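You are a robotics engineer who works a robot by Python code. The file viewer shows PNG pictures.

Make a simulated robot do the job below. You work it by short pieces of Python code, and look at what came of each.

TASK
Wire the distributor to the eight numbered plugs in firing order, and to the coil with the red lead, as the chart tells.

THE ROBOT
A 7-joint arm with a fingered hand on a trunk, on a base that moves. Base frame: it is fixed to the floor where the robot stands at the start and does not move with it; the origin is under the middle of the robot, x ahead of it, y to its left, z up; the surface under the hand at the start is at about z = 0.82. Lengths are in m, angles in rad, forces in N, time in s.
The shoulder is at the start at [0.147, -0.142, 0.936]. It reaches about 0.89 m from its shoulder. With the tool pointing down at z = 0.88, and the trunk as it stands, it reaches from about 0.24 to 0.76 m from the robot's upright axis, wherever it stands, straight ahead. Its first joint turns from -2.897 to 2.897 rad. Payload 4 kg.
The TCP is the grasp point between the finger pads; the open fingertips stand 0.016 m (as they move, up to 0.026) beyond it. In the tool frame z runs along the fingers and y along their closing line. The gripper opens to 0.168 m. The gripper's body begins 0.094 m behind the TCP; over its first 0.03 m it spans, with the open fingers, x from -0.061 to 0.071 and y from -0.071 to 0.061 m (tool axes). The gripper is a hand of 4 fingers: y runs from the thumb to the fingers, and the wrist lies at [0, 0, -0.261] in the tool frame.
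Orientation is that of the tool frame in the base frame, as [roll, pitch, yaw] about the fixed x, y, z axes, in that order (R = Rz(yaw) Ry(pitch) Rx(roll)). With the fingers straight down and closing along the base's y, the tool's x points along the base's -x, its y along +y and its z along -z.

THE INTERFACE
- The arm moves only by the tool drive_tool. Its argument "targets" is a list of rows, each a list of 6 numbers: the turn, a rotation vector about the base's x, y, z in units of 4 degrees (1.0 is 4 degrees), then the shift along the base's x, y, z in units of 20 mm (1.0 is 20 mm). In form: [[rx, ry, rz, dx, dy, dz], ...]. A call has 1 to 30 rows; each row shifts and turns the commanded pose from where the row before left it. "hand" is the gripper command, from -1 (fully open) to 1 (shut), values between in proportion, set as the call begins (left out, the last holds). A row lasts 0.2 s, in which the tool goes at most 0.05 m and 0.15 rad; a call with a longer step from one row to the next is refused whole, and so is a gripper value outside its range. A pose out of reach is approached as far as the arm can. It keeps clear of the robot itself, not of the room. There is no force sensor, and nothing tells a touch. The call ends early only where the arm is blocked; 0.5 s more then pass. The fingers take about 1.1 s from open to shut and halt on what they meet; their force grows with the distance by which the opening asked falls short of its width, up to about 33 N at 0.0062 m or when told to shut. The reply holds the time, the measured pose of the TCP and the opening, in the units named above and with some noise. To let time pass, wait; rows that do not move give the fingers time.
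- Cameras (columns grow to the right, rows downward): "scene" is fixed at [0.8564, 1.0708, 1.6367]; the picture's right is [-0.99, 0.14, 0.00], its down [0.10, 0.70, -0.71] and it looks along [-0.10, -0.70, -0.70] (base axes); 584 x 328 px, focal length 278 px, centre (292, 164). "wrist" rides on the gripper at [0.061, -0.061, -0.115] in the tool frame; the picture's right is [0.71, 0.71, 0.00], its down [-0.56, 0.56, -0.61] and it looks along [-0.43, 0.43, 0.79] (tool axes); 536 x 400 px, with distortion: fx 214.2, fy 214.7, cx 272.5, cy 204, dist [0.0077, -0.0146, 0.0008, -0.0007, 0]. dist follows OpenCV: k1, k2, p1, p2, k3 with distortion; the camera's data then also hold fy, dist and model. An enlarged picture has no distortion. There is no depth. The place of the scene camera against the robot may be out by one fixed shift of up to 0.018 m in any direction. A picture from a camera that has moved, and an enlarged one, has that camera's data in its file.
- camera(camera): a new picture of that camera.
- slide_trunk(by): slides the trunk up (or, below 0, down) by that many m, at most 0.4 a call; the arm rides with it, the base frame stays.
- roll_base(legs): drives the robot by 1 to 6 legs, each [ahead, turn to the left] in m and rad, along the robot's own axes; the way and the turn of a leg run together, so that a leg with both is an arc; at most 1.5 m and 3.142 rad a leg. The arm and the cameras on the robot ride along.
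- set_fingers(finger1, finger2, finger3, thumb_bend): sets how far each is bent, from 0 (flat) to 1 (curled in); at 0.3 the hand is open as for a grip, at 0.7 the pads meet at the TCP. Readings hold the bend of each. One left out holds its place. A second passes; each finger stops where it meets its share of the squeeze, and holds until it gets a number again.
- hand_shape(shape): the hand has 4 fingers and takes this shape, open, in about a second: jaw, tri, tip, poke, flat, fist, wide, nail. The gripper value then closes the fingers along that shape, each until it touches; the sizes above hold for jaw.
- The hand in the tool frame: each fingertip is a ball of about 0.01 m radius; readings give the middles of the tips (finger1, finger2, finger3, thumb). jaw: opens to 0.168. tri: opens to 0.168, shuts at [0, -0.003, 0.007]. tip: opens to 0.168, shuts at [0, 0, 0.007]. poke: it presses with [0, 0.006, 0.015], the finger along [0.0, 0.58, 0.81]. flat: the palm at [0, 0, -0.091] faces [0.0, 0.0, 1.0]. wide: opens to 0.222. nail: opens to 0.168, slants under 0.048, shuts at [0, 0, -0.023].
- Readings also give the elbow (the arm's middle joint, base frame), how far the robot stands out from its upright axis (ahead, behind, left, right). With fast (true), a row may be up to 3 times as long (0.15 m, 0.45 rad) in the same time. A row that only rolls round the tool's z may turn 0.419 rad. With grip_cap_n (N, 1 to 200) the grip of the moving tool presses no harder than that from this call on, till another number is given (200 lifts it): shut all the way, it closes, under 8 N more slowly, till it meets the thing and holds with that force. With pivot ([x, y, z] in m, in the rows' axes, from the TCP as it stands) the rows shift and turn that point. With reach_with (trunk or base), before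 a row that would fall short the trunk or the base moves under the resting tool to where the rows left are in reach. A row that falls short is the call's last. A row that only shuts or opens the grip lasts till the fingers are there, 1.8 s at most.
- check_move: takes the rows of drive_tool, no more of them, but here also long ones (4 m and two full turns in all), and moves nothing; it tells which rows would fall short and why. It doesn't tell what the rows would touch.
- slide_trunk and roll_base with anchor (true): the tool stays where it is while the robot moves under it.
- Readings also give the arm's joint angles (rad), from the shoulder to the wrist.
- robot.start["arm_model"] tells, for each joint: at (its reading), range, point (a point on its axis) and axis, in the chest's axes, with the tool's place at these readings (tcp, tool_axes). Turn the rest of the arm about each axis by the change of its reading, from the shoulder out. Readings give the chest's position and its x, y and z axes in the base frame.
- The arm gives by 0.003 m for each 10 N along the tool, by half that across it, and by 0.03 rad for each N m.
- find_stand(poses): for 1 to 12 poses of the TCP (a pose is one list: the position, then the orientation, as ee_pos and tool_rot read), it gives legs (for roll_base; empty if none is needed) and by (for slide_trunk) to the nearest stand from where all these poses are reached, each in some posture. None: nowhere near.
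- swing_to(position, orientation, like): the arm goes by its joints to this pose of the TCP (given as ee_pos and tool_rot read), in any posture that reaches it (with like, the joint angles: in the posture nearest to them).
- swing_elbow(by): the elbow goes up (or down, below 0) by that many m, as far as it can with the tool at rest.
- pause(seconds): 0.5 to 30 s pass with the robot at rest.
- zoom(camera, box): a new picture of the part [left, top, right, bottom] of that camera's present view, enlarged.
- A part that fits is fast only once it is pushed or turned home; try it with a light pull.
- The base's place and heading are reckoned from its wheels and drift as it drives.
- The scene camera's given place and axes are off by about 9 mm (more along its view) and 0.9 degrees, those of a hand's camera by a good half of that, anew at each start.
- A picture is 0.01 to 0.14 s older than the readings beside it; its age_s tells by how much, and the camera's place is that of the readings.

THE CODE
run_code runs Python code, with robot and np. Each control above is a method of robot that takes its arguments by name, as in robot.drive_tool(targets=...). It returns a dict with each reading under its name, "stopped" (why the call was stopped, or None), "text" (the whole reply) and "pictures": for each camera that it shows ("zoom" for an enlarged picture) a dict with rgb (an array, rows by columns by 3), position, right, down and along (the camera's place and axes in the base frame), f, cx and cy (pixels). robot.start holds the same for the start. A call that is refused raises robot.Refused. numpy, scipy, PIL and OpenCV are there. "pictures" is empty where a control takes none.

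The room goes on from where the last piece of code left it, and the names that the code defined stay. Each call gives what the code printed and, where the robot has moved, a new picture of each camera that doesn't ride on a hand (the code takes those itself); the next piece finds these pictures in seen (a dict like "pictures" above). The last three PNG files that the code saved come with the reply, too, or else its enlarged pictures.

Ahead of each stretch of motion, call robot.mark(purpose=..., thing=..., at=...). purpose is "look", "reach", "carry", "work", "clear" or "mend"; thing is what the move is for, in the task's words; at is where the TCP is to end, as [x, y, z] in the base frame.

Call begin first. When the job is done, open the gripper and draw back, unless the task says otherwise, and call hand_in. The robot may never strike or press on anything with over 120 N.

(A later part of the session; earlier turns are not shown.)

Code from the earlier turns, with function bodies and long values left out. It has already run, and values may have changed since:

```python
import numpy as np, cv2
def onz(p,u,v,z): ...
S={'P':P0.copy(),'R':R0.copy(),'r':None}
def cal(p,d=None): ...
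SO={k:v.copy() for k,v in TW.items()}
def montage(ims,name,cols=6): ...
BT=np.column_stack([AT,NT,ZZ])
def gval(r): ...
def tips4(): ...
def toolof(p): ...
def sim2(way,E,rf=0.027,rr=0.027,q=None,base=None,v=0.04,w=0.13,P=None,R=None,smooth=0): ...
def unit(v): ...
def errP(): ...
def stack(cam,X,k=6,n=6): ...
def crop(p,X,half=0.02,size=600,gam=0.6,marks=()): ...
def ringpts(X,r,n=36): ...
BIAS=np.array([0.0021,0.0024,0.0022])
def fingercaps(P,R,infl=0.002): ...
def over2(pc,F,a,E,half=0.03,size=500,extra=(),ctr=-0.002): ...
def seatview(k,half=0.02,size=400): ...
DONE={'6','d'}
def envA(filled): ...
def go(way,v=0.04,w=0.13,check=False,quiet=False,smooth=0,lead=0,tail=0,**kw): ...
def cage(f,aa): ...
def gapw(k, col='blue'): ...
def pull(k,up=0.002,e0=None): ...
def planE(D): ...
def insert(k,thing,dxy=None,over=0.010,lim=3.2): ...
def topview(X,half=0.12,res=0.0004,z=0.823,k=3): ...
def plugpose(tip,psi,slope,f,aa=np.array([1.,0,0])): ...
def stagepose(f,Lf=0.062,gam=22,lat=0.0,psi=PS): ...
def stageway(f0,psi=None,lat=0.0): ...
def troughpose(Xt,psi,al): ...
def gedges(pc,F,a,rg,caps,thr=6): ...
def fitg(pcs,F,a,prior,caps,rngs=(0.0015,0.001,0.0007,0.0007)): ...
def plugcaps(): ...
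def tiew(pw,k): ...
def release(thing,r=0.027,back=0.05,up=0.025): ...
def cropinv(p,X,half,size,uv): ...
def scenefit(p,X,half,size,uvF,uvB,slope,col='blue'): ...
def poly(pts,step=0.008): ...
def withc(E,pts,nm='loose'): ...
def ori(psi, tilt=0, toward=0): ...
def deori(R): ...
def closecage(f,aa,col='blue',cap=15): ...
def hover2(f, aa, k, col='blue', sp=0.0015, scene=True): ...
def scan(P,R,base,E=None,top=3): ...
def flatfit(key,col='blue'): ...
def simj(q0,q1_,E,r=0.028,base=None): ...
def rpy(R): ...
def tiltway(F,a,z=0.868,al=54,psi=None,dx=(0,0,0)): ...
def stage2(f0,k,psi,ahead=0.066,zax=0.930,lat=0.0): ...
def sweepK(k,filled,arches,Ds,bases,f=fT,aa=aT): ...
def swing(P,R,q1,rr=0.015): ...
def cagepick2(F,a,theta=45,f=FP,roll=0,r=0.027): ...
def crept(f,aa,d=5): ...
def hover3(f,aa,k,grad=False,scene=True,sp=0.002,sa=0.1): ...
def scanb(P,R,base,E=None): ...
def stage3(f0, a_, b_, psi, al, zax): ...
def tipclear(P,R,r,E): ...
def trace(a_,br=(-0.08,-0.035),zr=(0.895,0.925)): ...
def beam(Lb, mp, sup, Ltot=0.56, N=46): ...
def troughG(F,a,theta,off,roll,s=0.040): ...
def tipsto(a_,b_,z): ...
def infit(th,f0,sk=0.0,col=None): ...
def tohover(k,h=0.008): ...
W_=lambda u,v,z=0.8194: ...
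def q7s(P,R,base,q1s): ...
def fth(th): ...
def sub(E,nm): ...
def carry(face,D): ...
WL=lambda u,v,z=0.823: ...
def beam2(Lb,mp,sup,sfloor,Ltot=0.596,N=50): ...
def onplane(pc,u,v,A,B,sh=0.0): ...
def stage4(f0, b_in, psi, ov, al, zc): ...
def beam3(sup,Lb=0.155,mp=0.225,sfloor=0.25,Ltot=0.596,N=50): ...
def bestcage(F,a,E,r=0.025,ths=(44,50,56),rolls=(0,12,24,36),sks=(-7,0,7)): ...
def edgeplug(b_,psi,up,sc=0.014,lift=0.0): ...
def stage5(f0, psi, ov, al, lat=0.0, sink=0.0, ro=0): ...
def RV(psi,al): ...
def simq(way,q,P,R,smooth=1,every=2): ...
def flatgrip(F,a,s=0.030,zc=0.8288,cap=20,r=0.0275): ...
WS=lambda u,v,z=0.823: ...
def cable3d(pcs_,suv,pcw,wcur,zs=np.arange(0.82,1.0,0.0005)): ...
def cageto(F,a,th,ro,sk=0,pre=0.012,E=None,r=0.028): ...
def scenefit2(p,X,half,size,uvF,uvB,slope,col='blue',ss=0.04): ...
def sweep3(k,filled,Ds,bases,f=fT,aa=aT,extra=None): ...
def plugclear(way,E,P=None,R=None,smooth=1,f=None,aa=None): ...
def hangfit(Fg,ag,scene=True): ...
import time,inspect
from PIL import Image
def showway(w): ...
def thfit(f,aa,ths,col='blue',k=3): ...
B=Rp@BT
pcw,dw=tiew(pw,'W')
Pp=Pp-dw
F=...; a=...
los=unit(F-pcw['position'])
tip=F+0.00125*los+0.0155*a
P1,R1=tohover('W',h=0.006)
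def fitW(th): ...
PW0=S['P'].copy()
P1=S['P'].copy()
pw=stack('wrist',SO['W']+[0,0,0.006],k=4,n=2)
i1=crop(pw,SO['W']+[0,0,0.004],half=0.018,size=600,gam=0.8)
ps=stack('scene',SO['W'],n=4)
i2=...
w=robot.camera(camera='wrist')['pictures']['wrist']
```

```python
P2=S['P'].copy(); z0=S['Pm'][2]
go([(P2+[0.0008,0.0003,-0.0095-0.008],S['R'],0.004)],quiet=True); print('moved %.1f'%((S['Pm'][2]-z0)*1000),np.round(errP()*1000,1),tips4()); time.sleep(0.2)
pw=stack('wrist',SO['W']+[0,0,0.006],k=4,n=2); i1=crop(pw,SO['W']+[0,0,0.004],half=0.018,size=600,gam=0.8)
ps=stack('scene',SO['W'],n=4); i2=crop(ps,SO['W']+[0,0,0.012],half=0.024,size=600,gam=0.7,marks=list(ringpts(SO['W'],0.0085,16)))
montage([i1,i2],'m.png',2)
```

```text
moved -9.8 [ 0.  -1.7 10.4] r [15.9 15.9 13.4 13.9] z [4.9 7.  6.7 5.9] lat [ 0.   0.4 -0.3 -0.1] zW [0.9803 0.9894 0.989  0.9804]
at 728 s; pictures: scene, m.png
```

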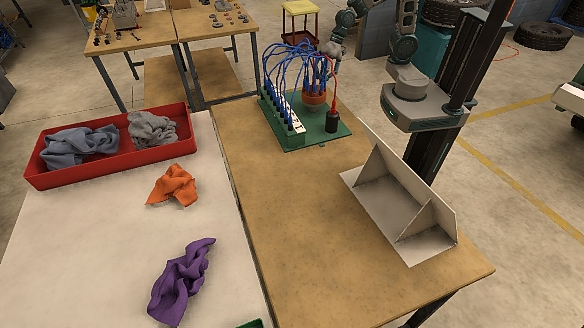

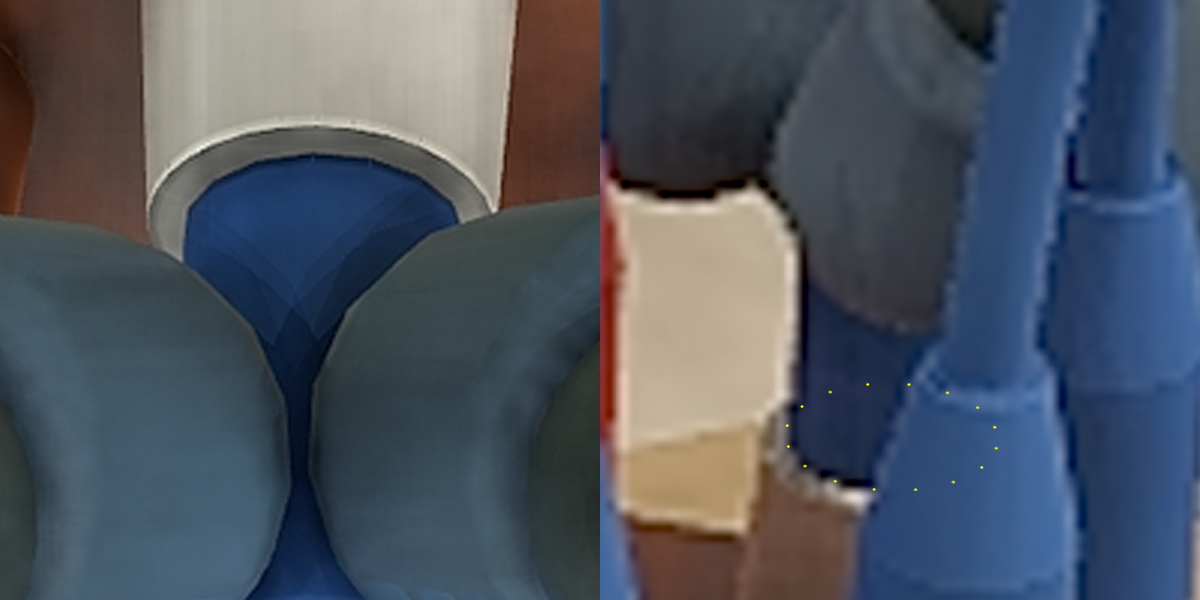

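```python
robot.mark(purpose='work',thing='last blue lead, light pull at the white tower',at=list(map(float,S['Pm']+[0,0,0.002])))
print(S['e0'],errP(),S['Pm'])
pull('W',up=0.0037)
print(errP(),S['Pm']); time.sleep(0.2)
pw=stack('wrist',SO['W']+[0,0,0.006],k=4,n=2); i1=crop(pw,SO['W']+[0,0,0.004],half=0.018,size=600,gam=0.8)
ps=stack('scene',SO['W'],n=4); i2=crop(ps,SO['W']+[0,0,0.012],half=0.024,size=600,gam=0.7,marks=list(ringpts(SO['W'],0.0085,16)))
montage([i1,i2],'m.png',2)
z=robot.zoom(camera='scene',box=[290,35,360,105])['pictures']['zoom']; Image.fromarray(z['rgb']).resize((1460,820),Image.LANCZOS).save('z.png')
w=robot.camera(camera='wrist')['pictures']['wrist']; Image.fromarray(w['rgb']).resize((1072,800)).save('w.png')
```

```text
0.0009257788467764705 [ 0.     -0.0017  0.0104] [ 0.5387 -0.1287  0.9902]
pull, err z mm -0.7 r [16.  15.1 13.4 13.9] z [5.5 6.5 6.7 5.9] lat 
[-0.0021 -0.0017 -0.0007] [ 0.5366 -0.1287  0.9923]
at 729 s; pictures: scene, m.png, z.png, w.png
```

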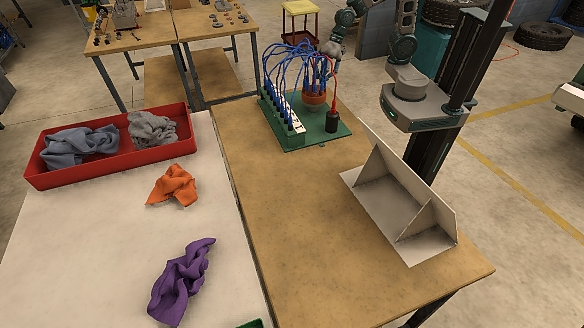

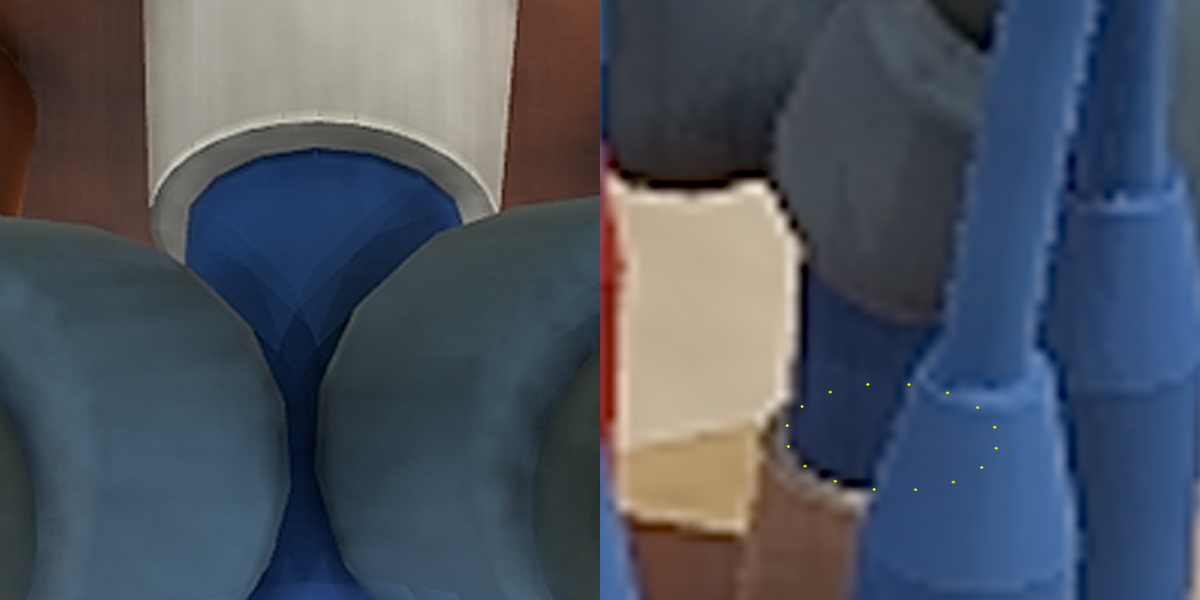

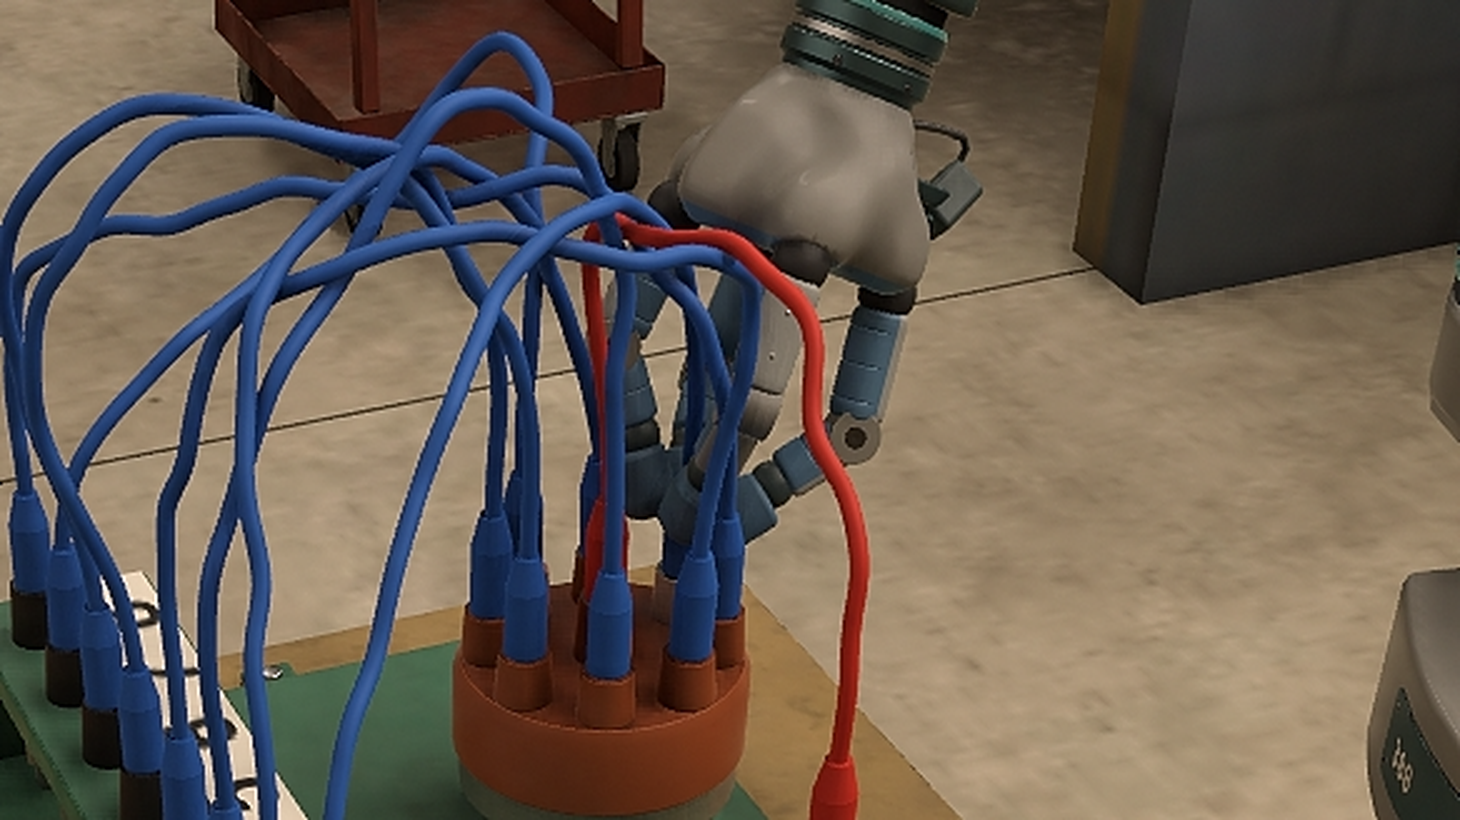

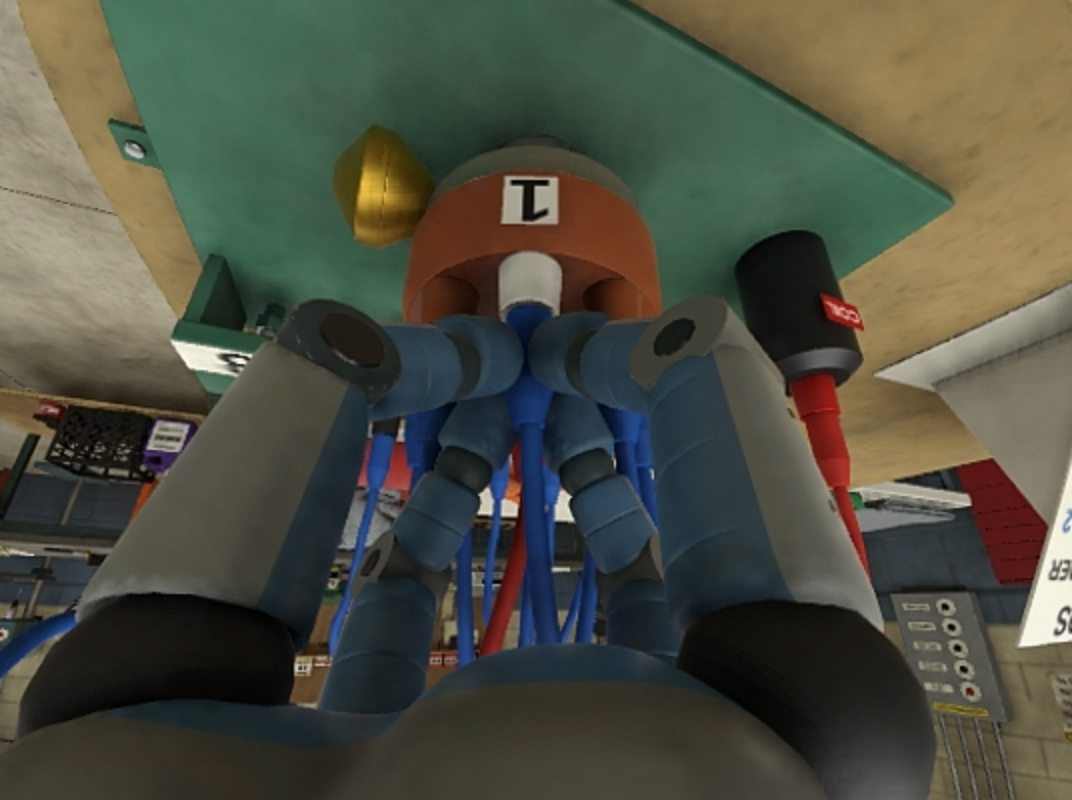

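```python
DONE.add('W')
P0=S['P'].copy(); R0=S['R']; h=unit(R0[:,2]*[1,1,0])
w1=[(P0+[0,0,0.015]-0.003*h,R0,0.007)]
w2=[(P0+[0,0,0.024]-0.02*h,R0,0.012),(P0+[0,0,0.04]-0.055*h,R0,0.022)]
robot.mark(purpose='clear',thing='last blue lead, seated in the white tower',at=list(map(float,w2[-1][0])))
go(w1,lead=2,hand=gval(0.0198),quiet=True); print(np.round(errP()*1000,1),tips4())
go(w2,hand=gval(0.024),smooth=1); print(tips4()); time.sleep(0.3)
z=robot.zoom(camera='scene',box=[290,35,360,105])['pictures']['zoom']; Image.fromarray(z['rgb']).resize((1460,820),Image.LANCZOS).save('z.png')
w=robot.camera(camera='wrist')['pictures']['wrist']; Image.fromarray(w['rgb']).resize((1072,800)).save('w.png')
montage([gapw('W'),seatview('W')],'m.png',2)
```

```text
[ 0.5 -0.6 -1.5] r [19.  21.3 21.2 20.1] z [6.9 6.5 7.6 7.1] lat [-1.1  0.2  0.8  0.2] zW [0.9936 1.0078 1.0074 0.9935]
t 732.3 pos [ 0.494  -0.1566  1.0328] err mm [ 0.7  1.4 -0.2] deg [-0.15 -0.14 -0.19] q [ 1.67 -1.3  -0.11  2.2  -0.52  0.67 -1.35] base [ 0.0857 -0.0027  0.0049  1.1029] bend [0.63, 0.63, 0.63, 0.63]
r [23.8 23.4 23.8 23.8] z [6.8 6.9 7.1 6.4] lat [ 0.1 -0.4  0.1 -0.6] zW [1.0187 1.0347 1.0348 1.0195]
at 732 s; pictures: scene, z.png, w.png, m.png
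```

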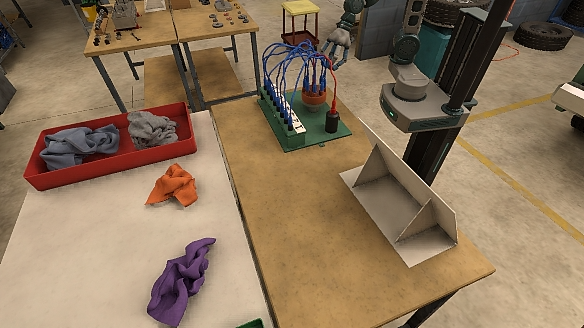

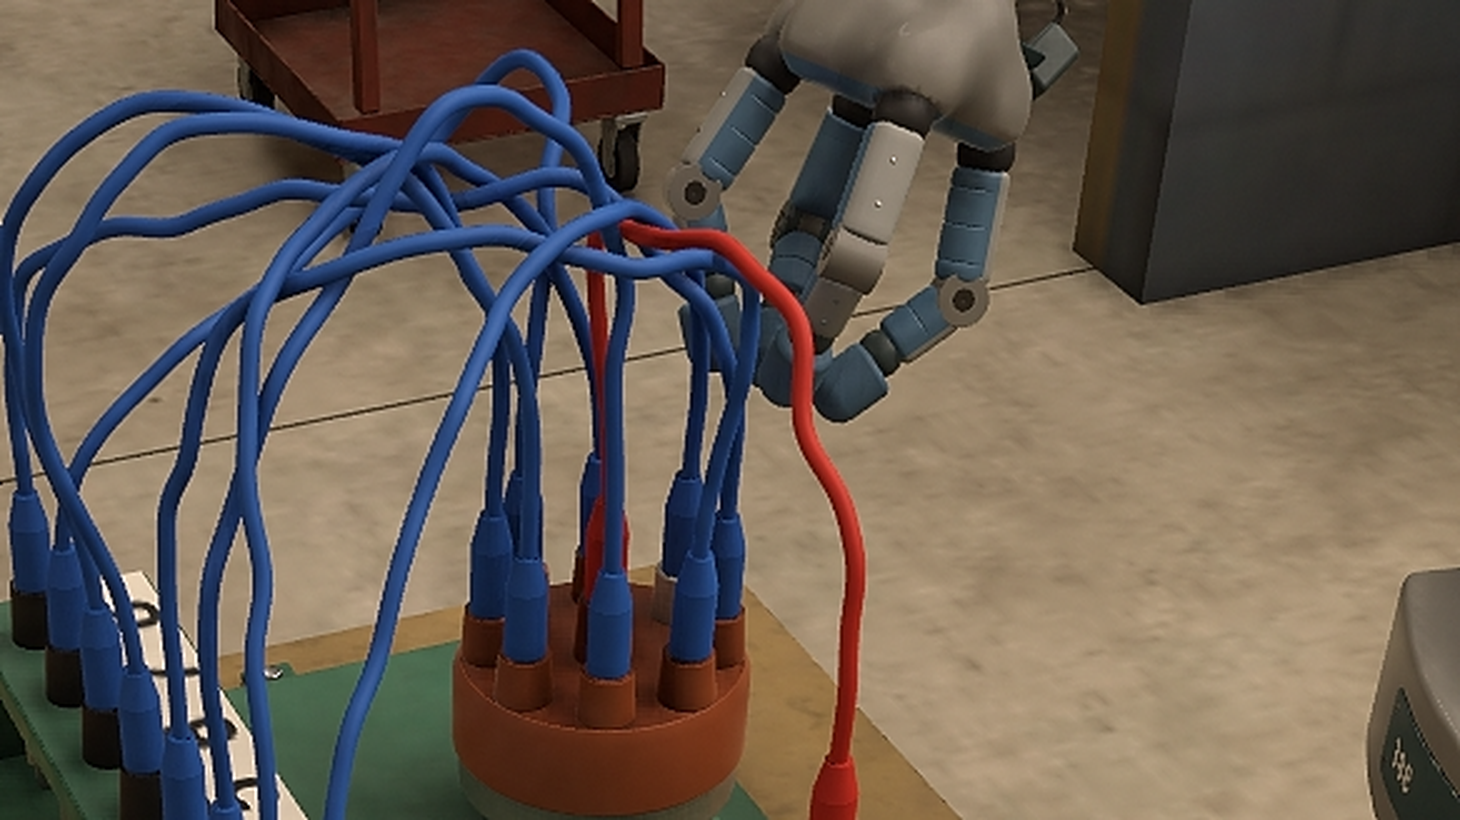

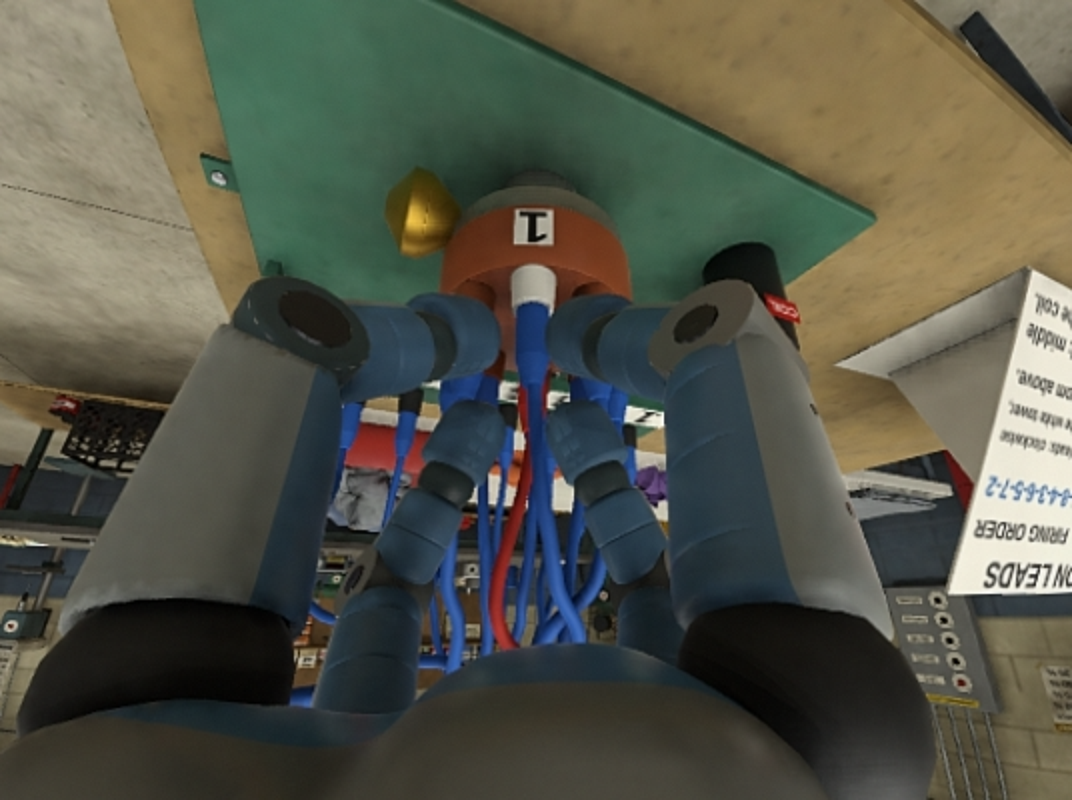

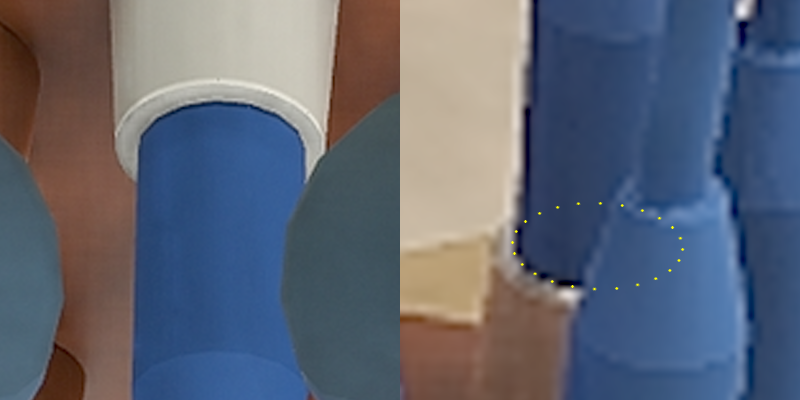

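```python
EA=envA(DONE); P0=S['P'].copy()
wF=[(P0+[-0.04,-0.027,0.025],S['R'],0.03),(np.array([0.415,-0.205,1.10]),ori(215,24,34),0.03)]
sim2(wF[:1],EA,0.05,0.05); sim2(wF[1:],EA,0.094,0.094,P=wF[0][0],R=wF[0][1]); sim2(wF,EA,0.024,0.024,smooth=1)
go(wF,check=True,smooth=1)
```

```text
rows 1 unreached 0 margin 0.38 skel 0.527 arm (0.225, 'j6', 'archa') hand (0.0458, 'tip3', 'PW', array([ 0.473, -0.172,  1.045])) q [ 1.79 -1.24 -0.17  2.17 -0.67  0.8  -1.37]
rows 2 unreached 0 margin 0.41 skel 0.55 arm (0.26, 'j6', 'archa') hand (0.0635, 'tip3', 'archg', array([ 0.447, -0.188,  1.065])) q [ 1.84 -1.18 -0.22  2.03 -0.84  1.03 -1.26]
rows 2 unreached 0 margin 0.38 skel 0.523 arm (0.219, 'j6', 'archa') hand (0.0431, 'tip3', 'PW', array([ 0.478, -0.168,  1.044])) q [ 1.84 -1.19 -0.22  2.03 -0.84  1.03 -1.26]
5 every row is in reach
fingertips at the last pose, as now bent (base frame): [[0.395, -0.198, 1.087], [0.421, -0.18, 1.1], [0.44, -0.208, 1.101], [0.415, -0.226, 1.087]]
at 732 s; pictures: scene
```

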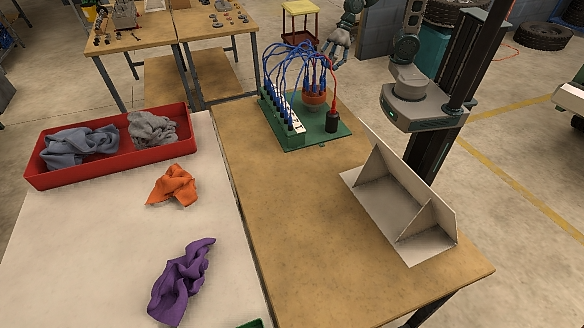

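```python
robot.mark(purpose='clear',thing='the wired distributor',at=list(map(float,wF[-1][0])))
go(wF,smooth=1,hand=-1.0); print(tips4()); time.sleep(0.5)
w=robot.camera(camera='wrist')['pictures']['wrist']; Image.fromarray(w['rgb']).resize((1340,1000),Image.LANCZOS).save('w.png')
z=robot.zoom(camera='scene',box=[250,35,355,155])['pictures']['zoom']; Image.fromarray(z['rgb']).resize((1460,820),Image.LANCZOS).save('z.png')
ims=[]
for k in '12345678':
    p=stack('scene',SO[k],n=3); ims.append(crop(p,SO[k]+[0,0,0.015],half=0.035,size=330,gam=0.6,marks=list(ringpts(SO[k],0.0085,16))+list(ringpts(SO[k]+[0,0,0.0431],0.00475,10))))
p=stack('scene',SO['coil'],n=3); k='coil'; ims.append(crop(p,SO[k]+[0,0,0.015],half=0.035,size=330,gam=0.6,marks=list(ringpts(SO[k],0.0085,16))+list(ringpts(SO[k]+[0,0,0.0431],0.00475,10))))
montage(ims,'m.png',5)
```

```text
t 733.8 pos [ 0.4139 -0.2064  1.1007] err mm [-1.1 -1.4  0.7] deg [-0.24 -0.24  0.01] q [ 1.83 -1.17 -0.23  2.04 -0.84  1.02 -1.27] base [ 0.0858 -0.0027  0.0049  1.1029] bend [0.3, 0.3, 0.3, 0.31]
r [91.3 94.2 93.2 94.3] z [7.2 6.9 5.5 6.4] lat [-0.5  0.2  0.  -0.2] zW [1.0668 1.1206 1.1234 1.0686]
at 734 s; pictures: scene, w.png, z.png, m.png
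```

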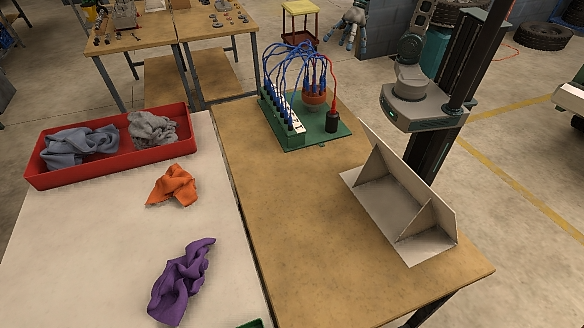

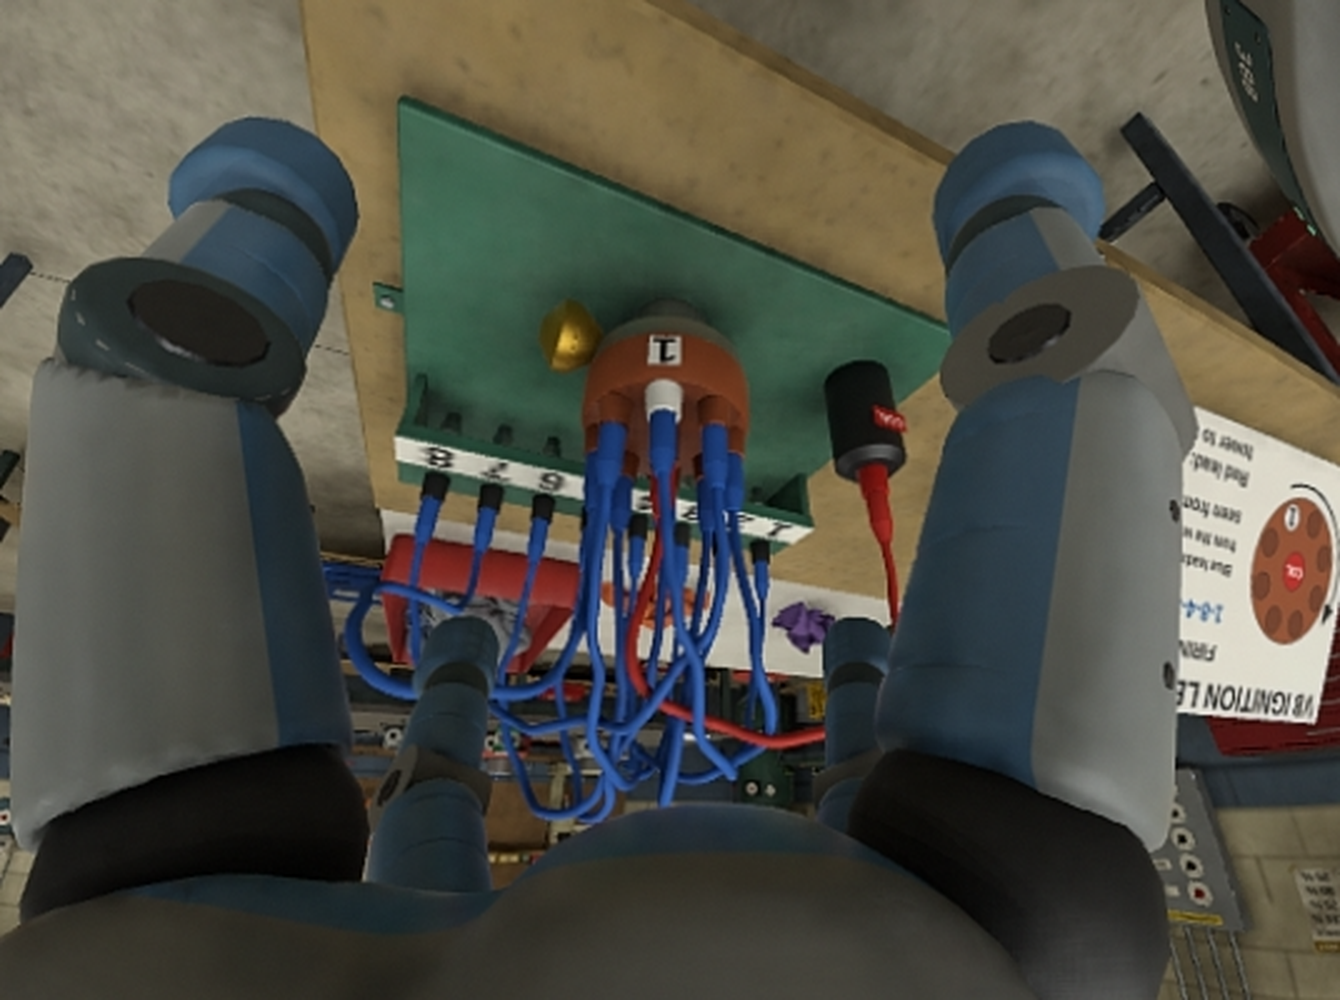

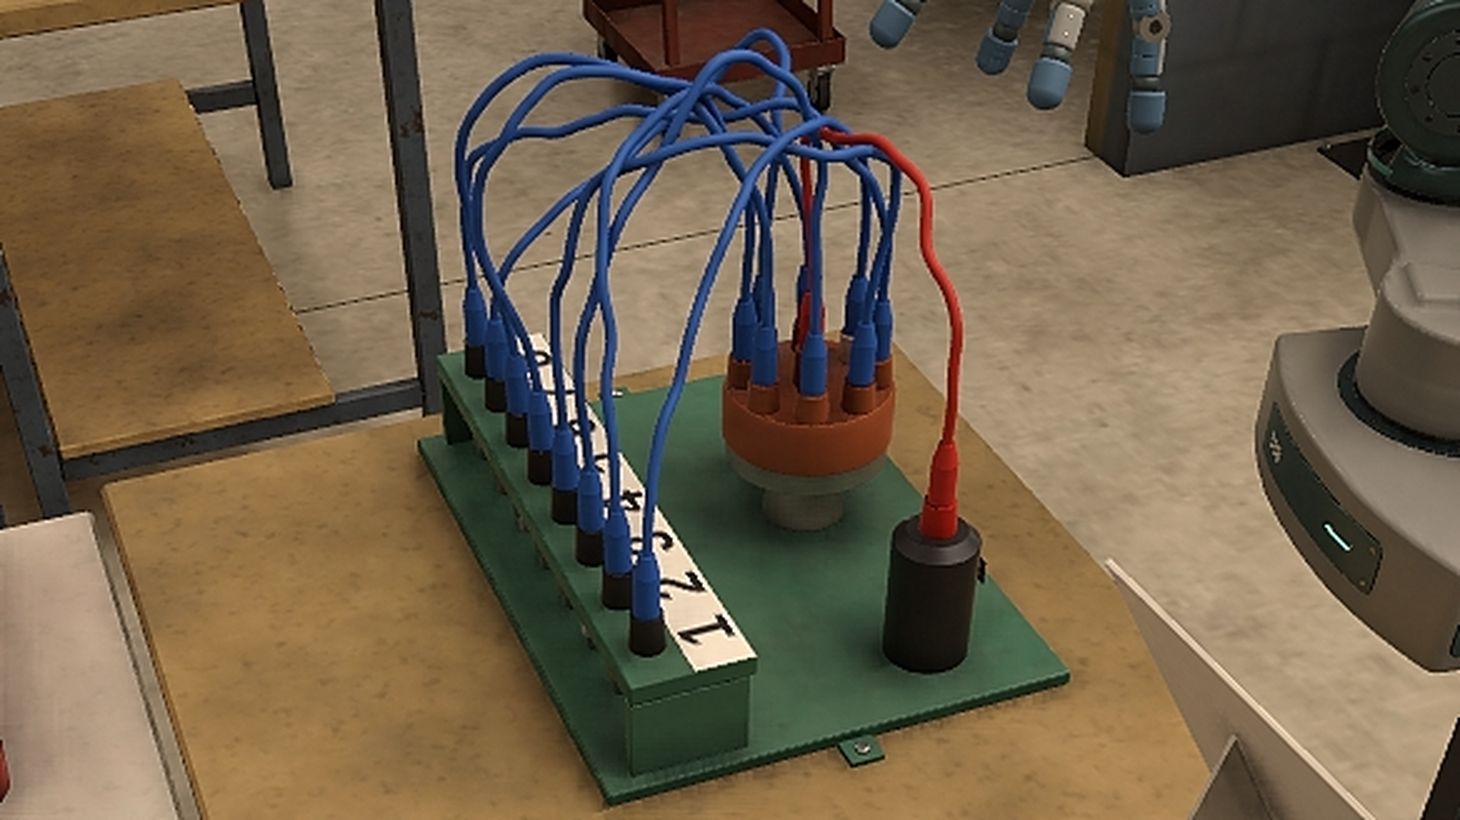

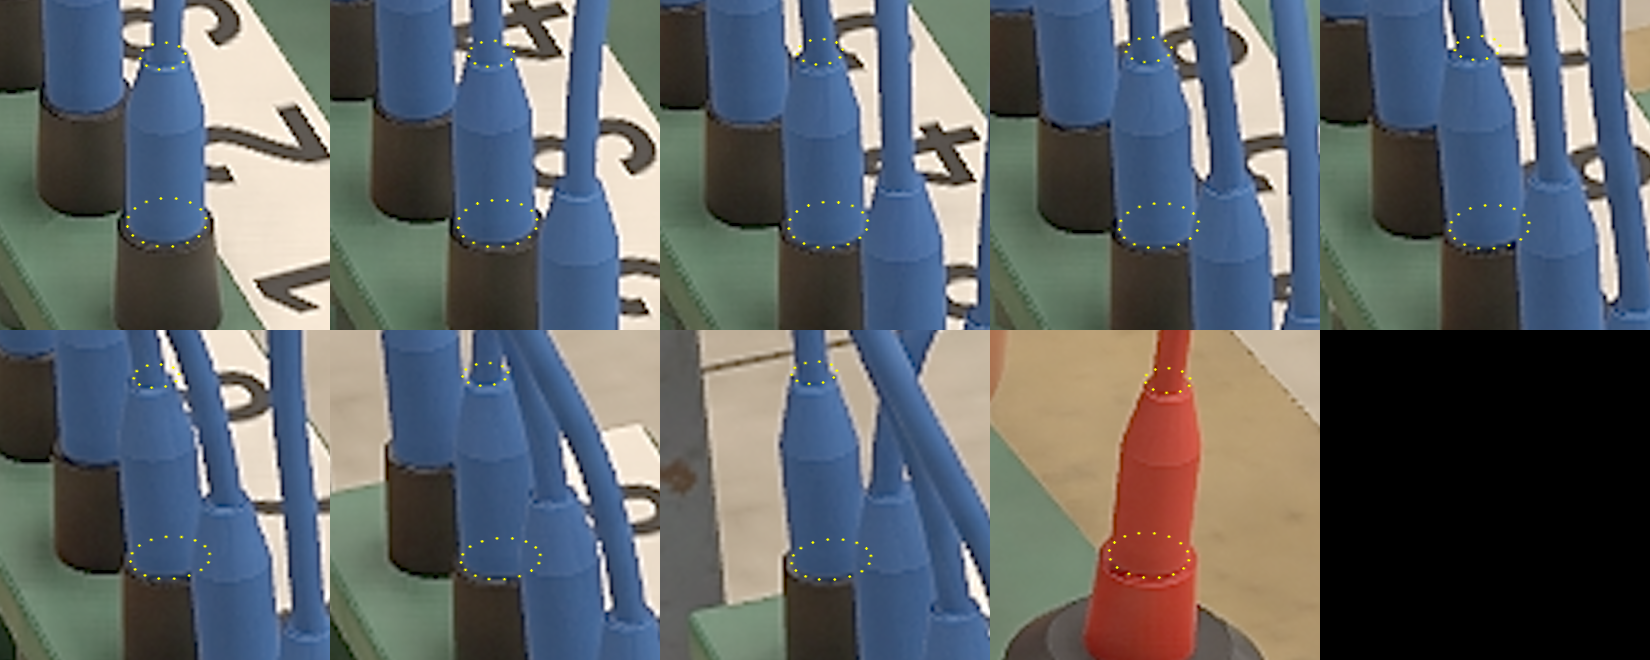

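```python
ims=[]
for k in ['W','a','b','c','d','e','f','g','C']:
    p=stack('scene',SO[k],n=3); ims.append(crop(p,SO[k]+[0,0,0.015],half=0.035,size=330,gam=0.6,marks=list(ringpts(SO[k],0.0085,16))+list(ringpts(SO[k]+[0,0,0.0431],0.00475,10))))
montage(ims,'m.png',5)
zc=robot.zoom(camera='wrist',box=[215,130,320,225])['pictures']['zoom']
zh=robot.zoom(camera='wrist',box=[440,150,536,300])['pictures']['zoom']
a1=Image.fromarray(zc['rgb']).rotate(180).resize((804,600),Image.LANCZOS); a2=Image.fromarray(zh['rgb']).rotate(180).resize((804,600),Image.LANCZOS)
im=Image.new('RGB',(1608,600)); im.paste(a1,(0,0)); im.paste(a2,(804,0)); im.save('w.png')
s0=robot.start['pictures']['scene']['rgb']; s1=robot.camera(camera='scene')['pictures']['scene']['rgb']
im=Image.new('RGB',(1168,1312)); im.paste(Image.fromarray(s0).resize((1168,656),Image.LANCZOS),(0,0)); im.paste(Image.fromarray(s1).resize((1168,656),Image.LANCZOS),(0,656)); im.save('z.png')
```

```text
at 734 s; pictures: m.png, w.png, z.png
```

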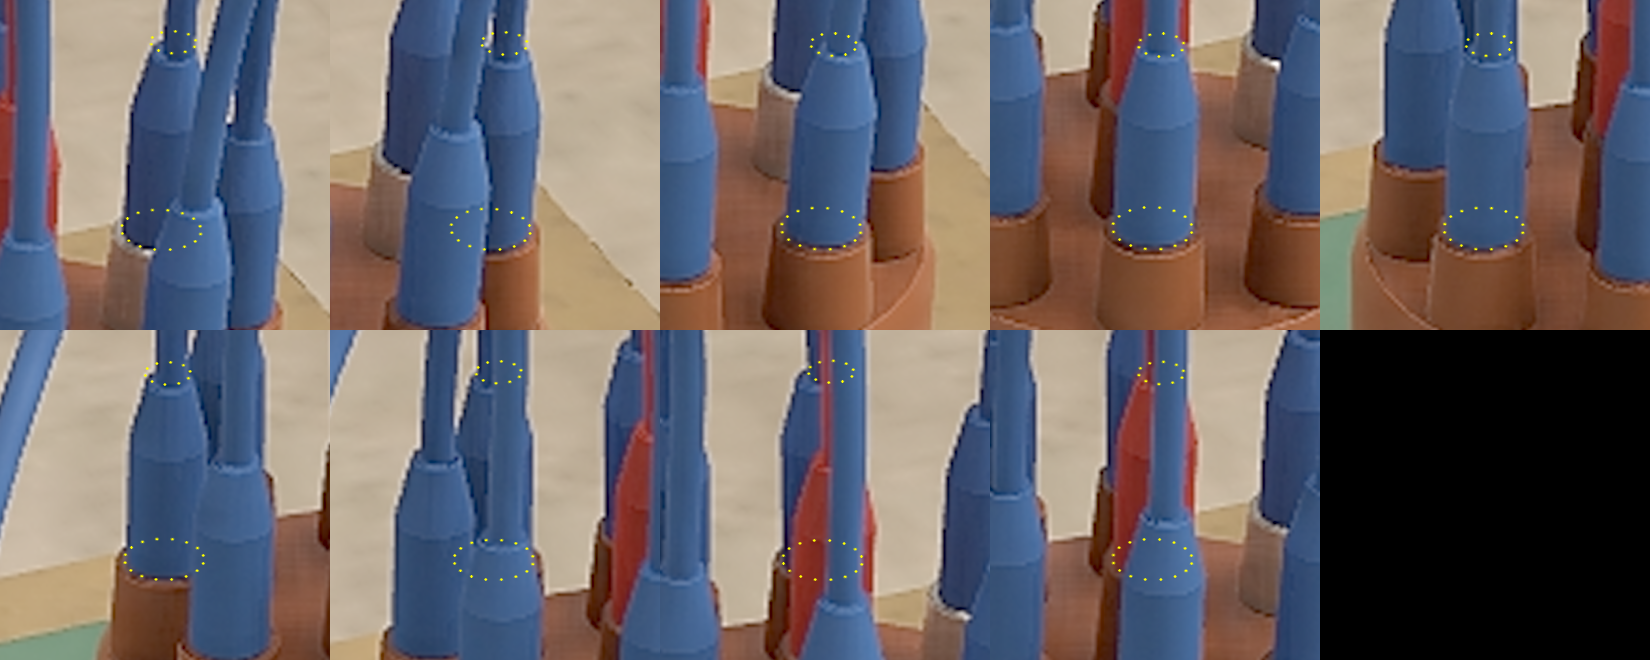

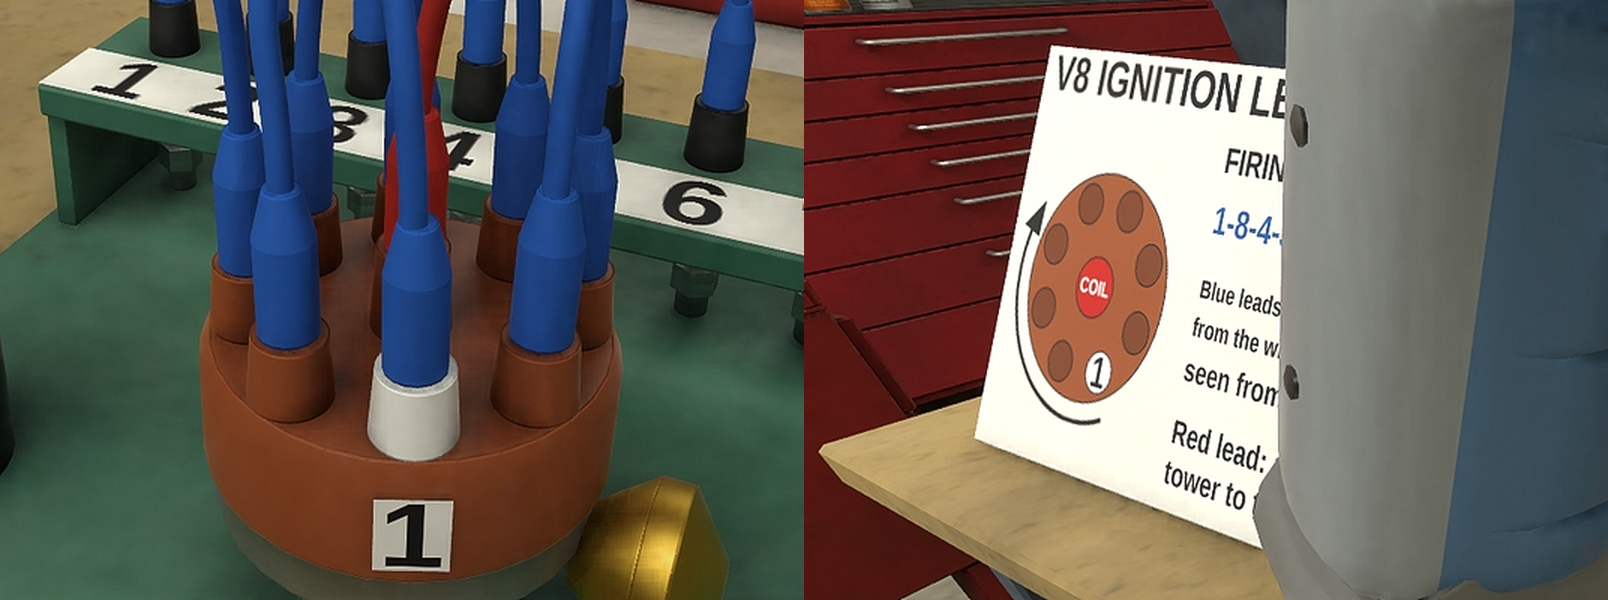

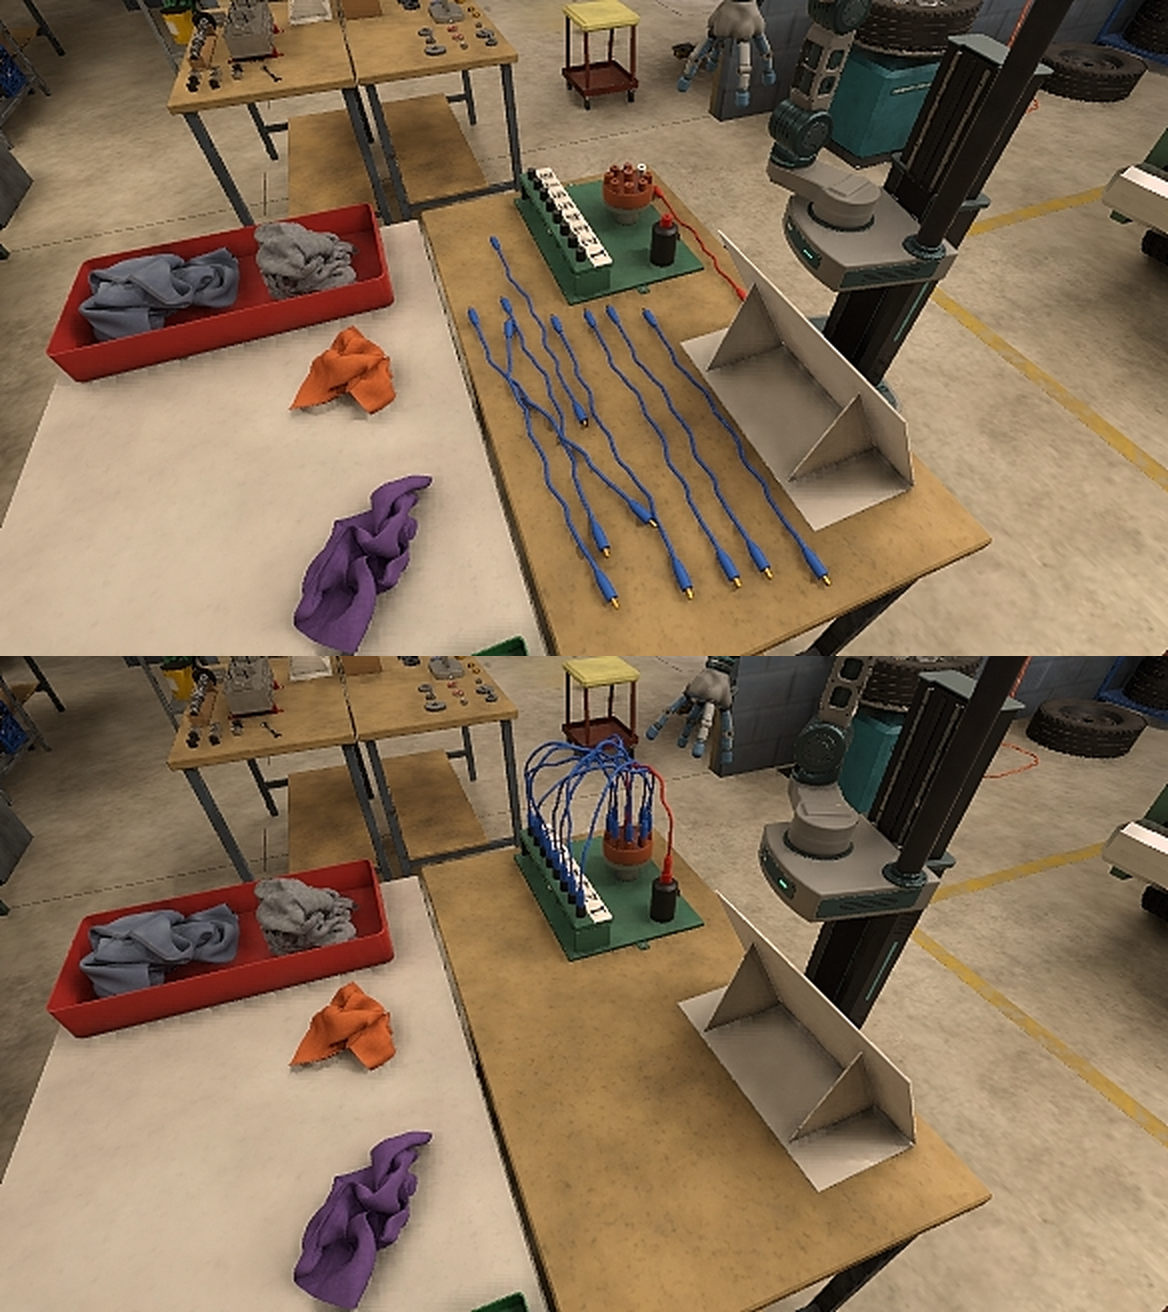

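```python
p0=robot.start['pictures']['scene']; p1=robot.camera(camera='scene')['pictures']['scene']
k=8; box=(330,108,470,275)
A=Image.fromarray(p0['rgb']).crop(box).resize(((box[2]-box[0])*5,(box[3]-box[1])*5),Image.BICUBIC); Bm=Image.fromarray(p1['rgb']).crop(box).resize(A.size,Image.BICUBIC)
im=Image.new('RGB',(A.size[0]*2,A.size[1])); im.paste(A,(0,0)); im.paste(Bm,(A.size[0],0)); im.save('z.png')
import cv2
g0=cv2.cvtColor(np.ascontiguousarray(p0['rgb']).astype(np.uint8),cv2.COLOR_RGB2GRAY); g1=cv2.cvtColor(np.ascontiguousarray(p1['rgb']).astype(np.uint8),cv2.COLOR_RGB2GRAY)
pts=np.float32([[340.5,171.5],[407,264],[396,240],[354,186],[457,243]]).reshape(-1,1,2)
p_,st,er=cv2.calcOpticalFlowPyrLK(g0,g1,pts,None,winSize=(11,11),maxLevel=2)
pc=cal(p1)
for u,v in zip(pts[:,0],p_[:,0]): print(u,np.round(v,1),np.round((onz(pc,*v,0.822)-onz(pc,*u,0.822))*1000,1))
for nm,pt in (('board corner',(285,151)),('bin',(195,152)),('orange rag',(175,180)),('purple rag',(190,260))):
    u=np.float32([[pt]]); v=cv2.calcOpticalFlowPyrLK(g0,g1,u,None,winSize=(15,15),maxLevel=1)[0]; print(nm,np.round(v[0,0]-u[0,0],2))
```

```text
[340.5 171.5] [339.6 173.6] [ 6.8 10.4  0. ]
[407. 264.] [408.8 266.2] [-2.4  7.4  0. ]
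[396. 240.] [396.8 241.8] [0.1 6.6 0. ]
[354. 186.] [353.  187.8] [6.3 7.9 0. ]
[457. 243.] [457.9 243.2] [-2.5  1.2  0. ]
board corner [0.46 0.08]
bin [-0.01 -0.01]
orange rag [ 0.01 -0.05]
purple rag [ 0.04 -0.04]
at 734 s; pictures: z.png
```

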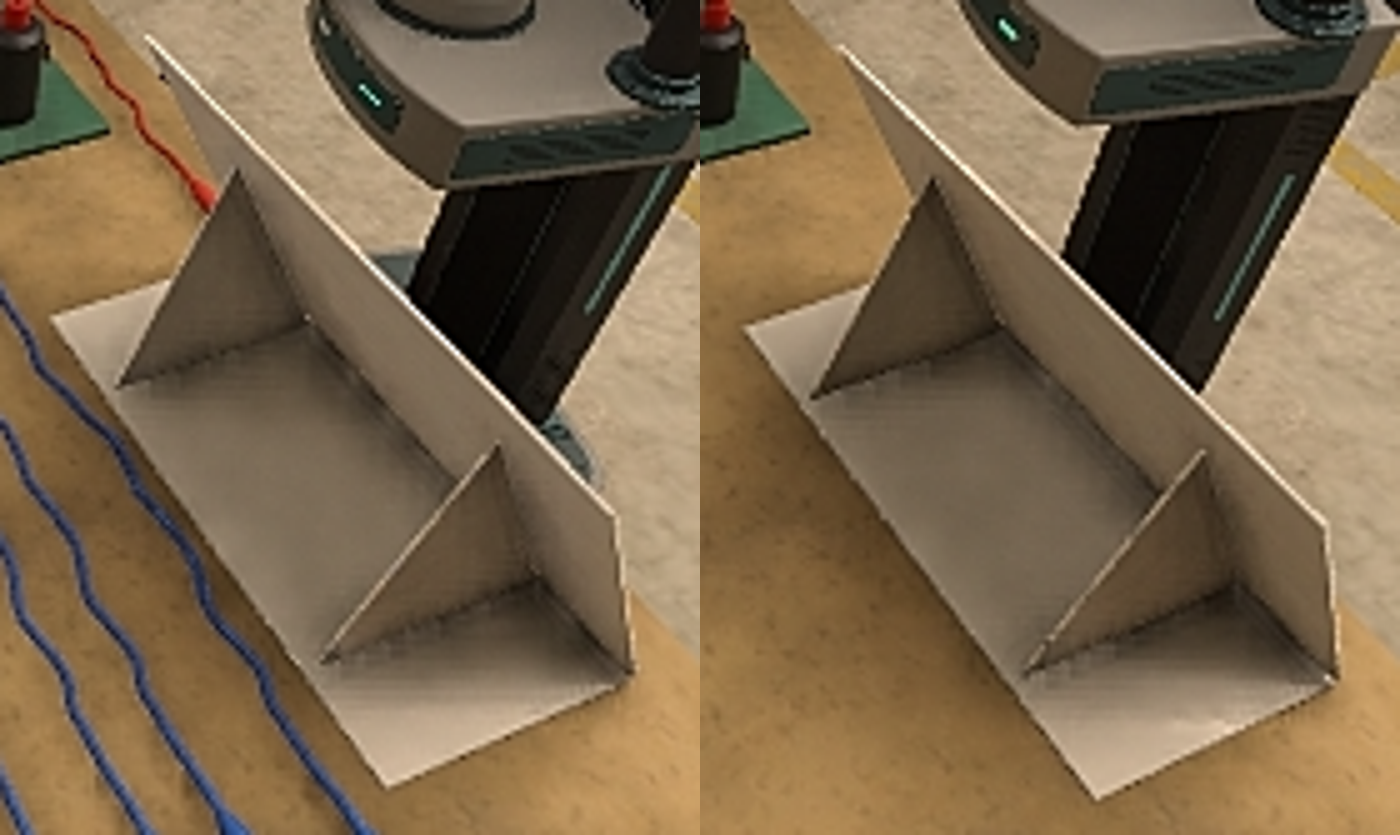

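Request:
hand_in()

```text
Handed in.
```

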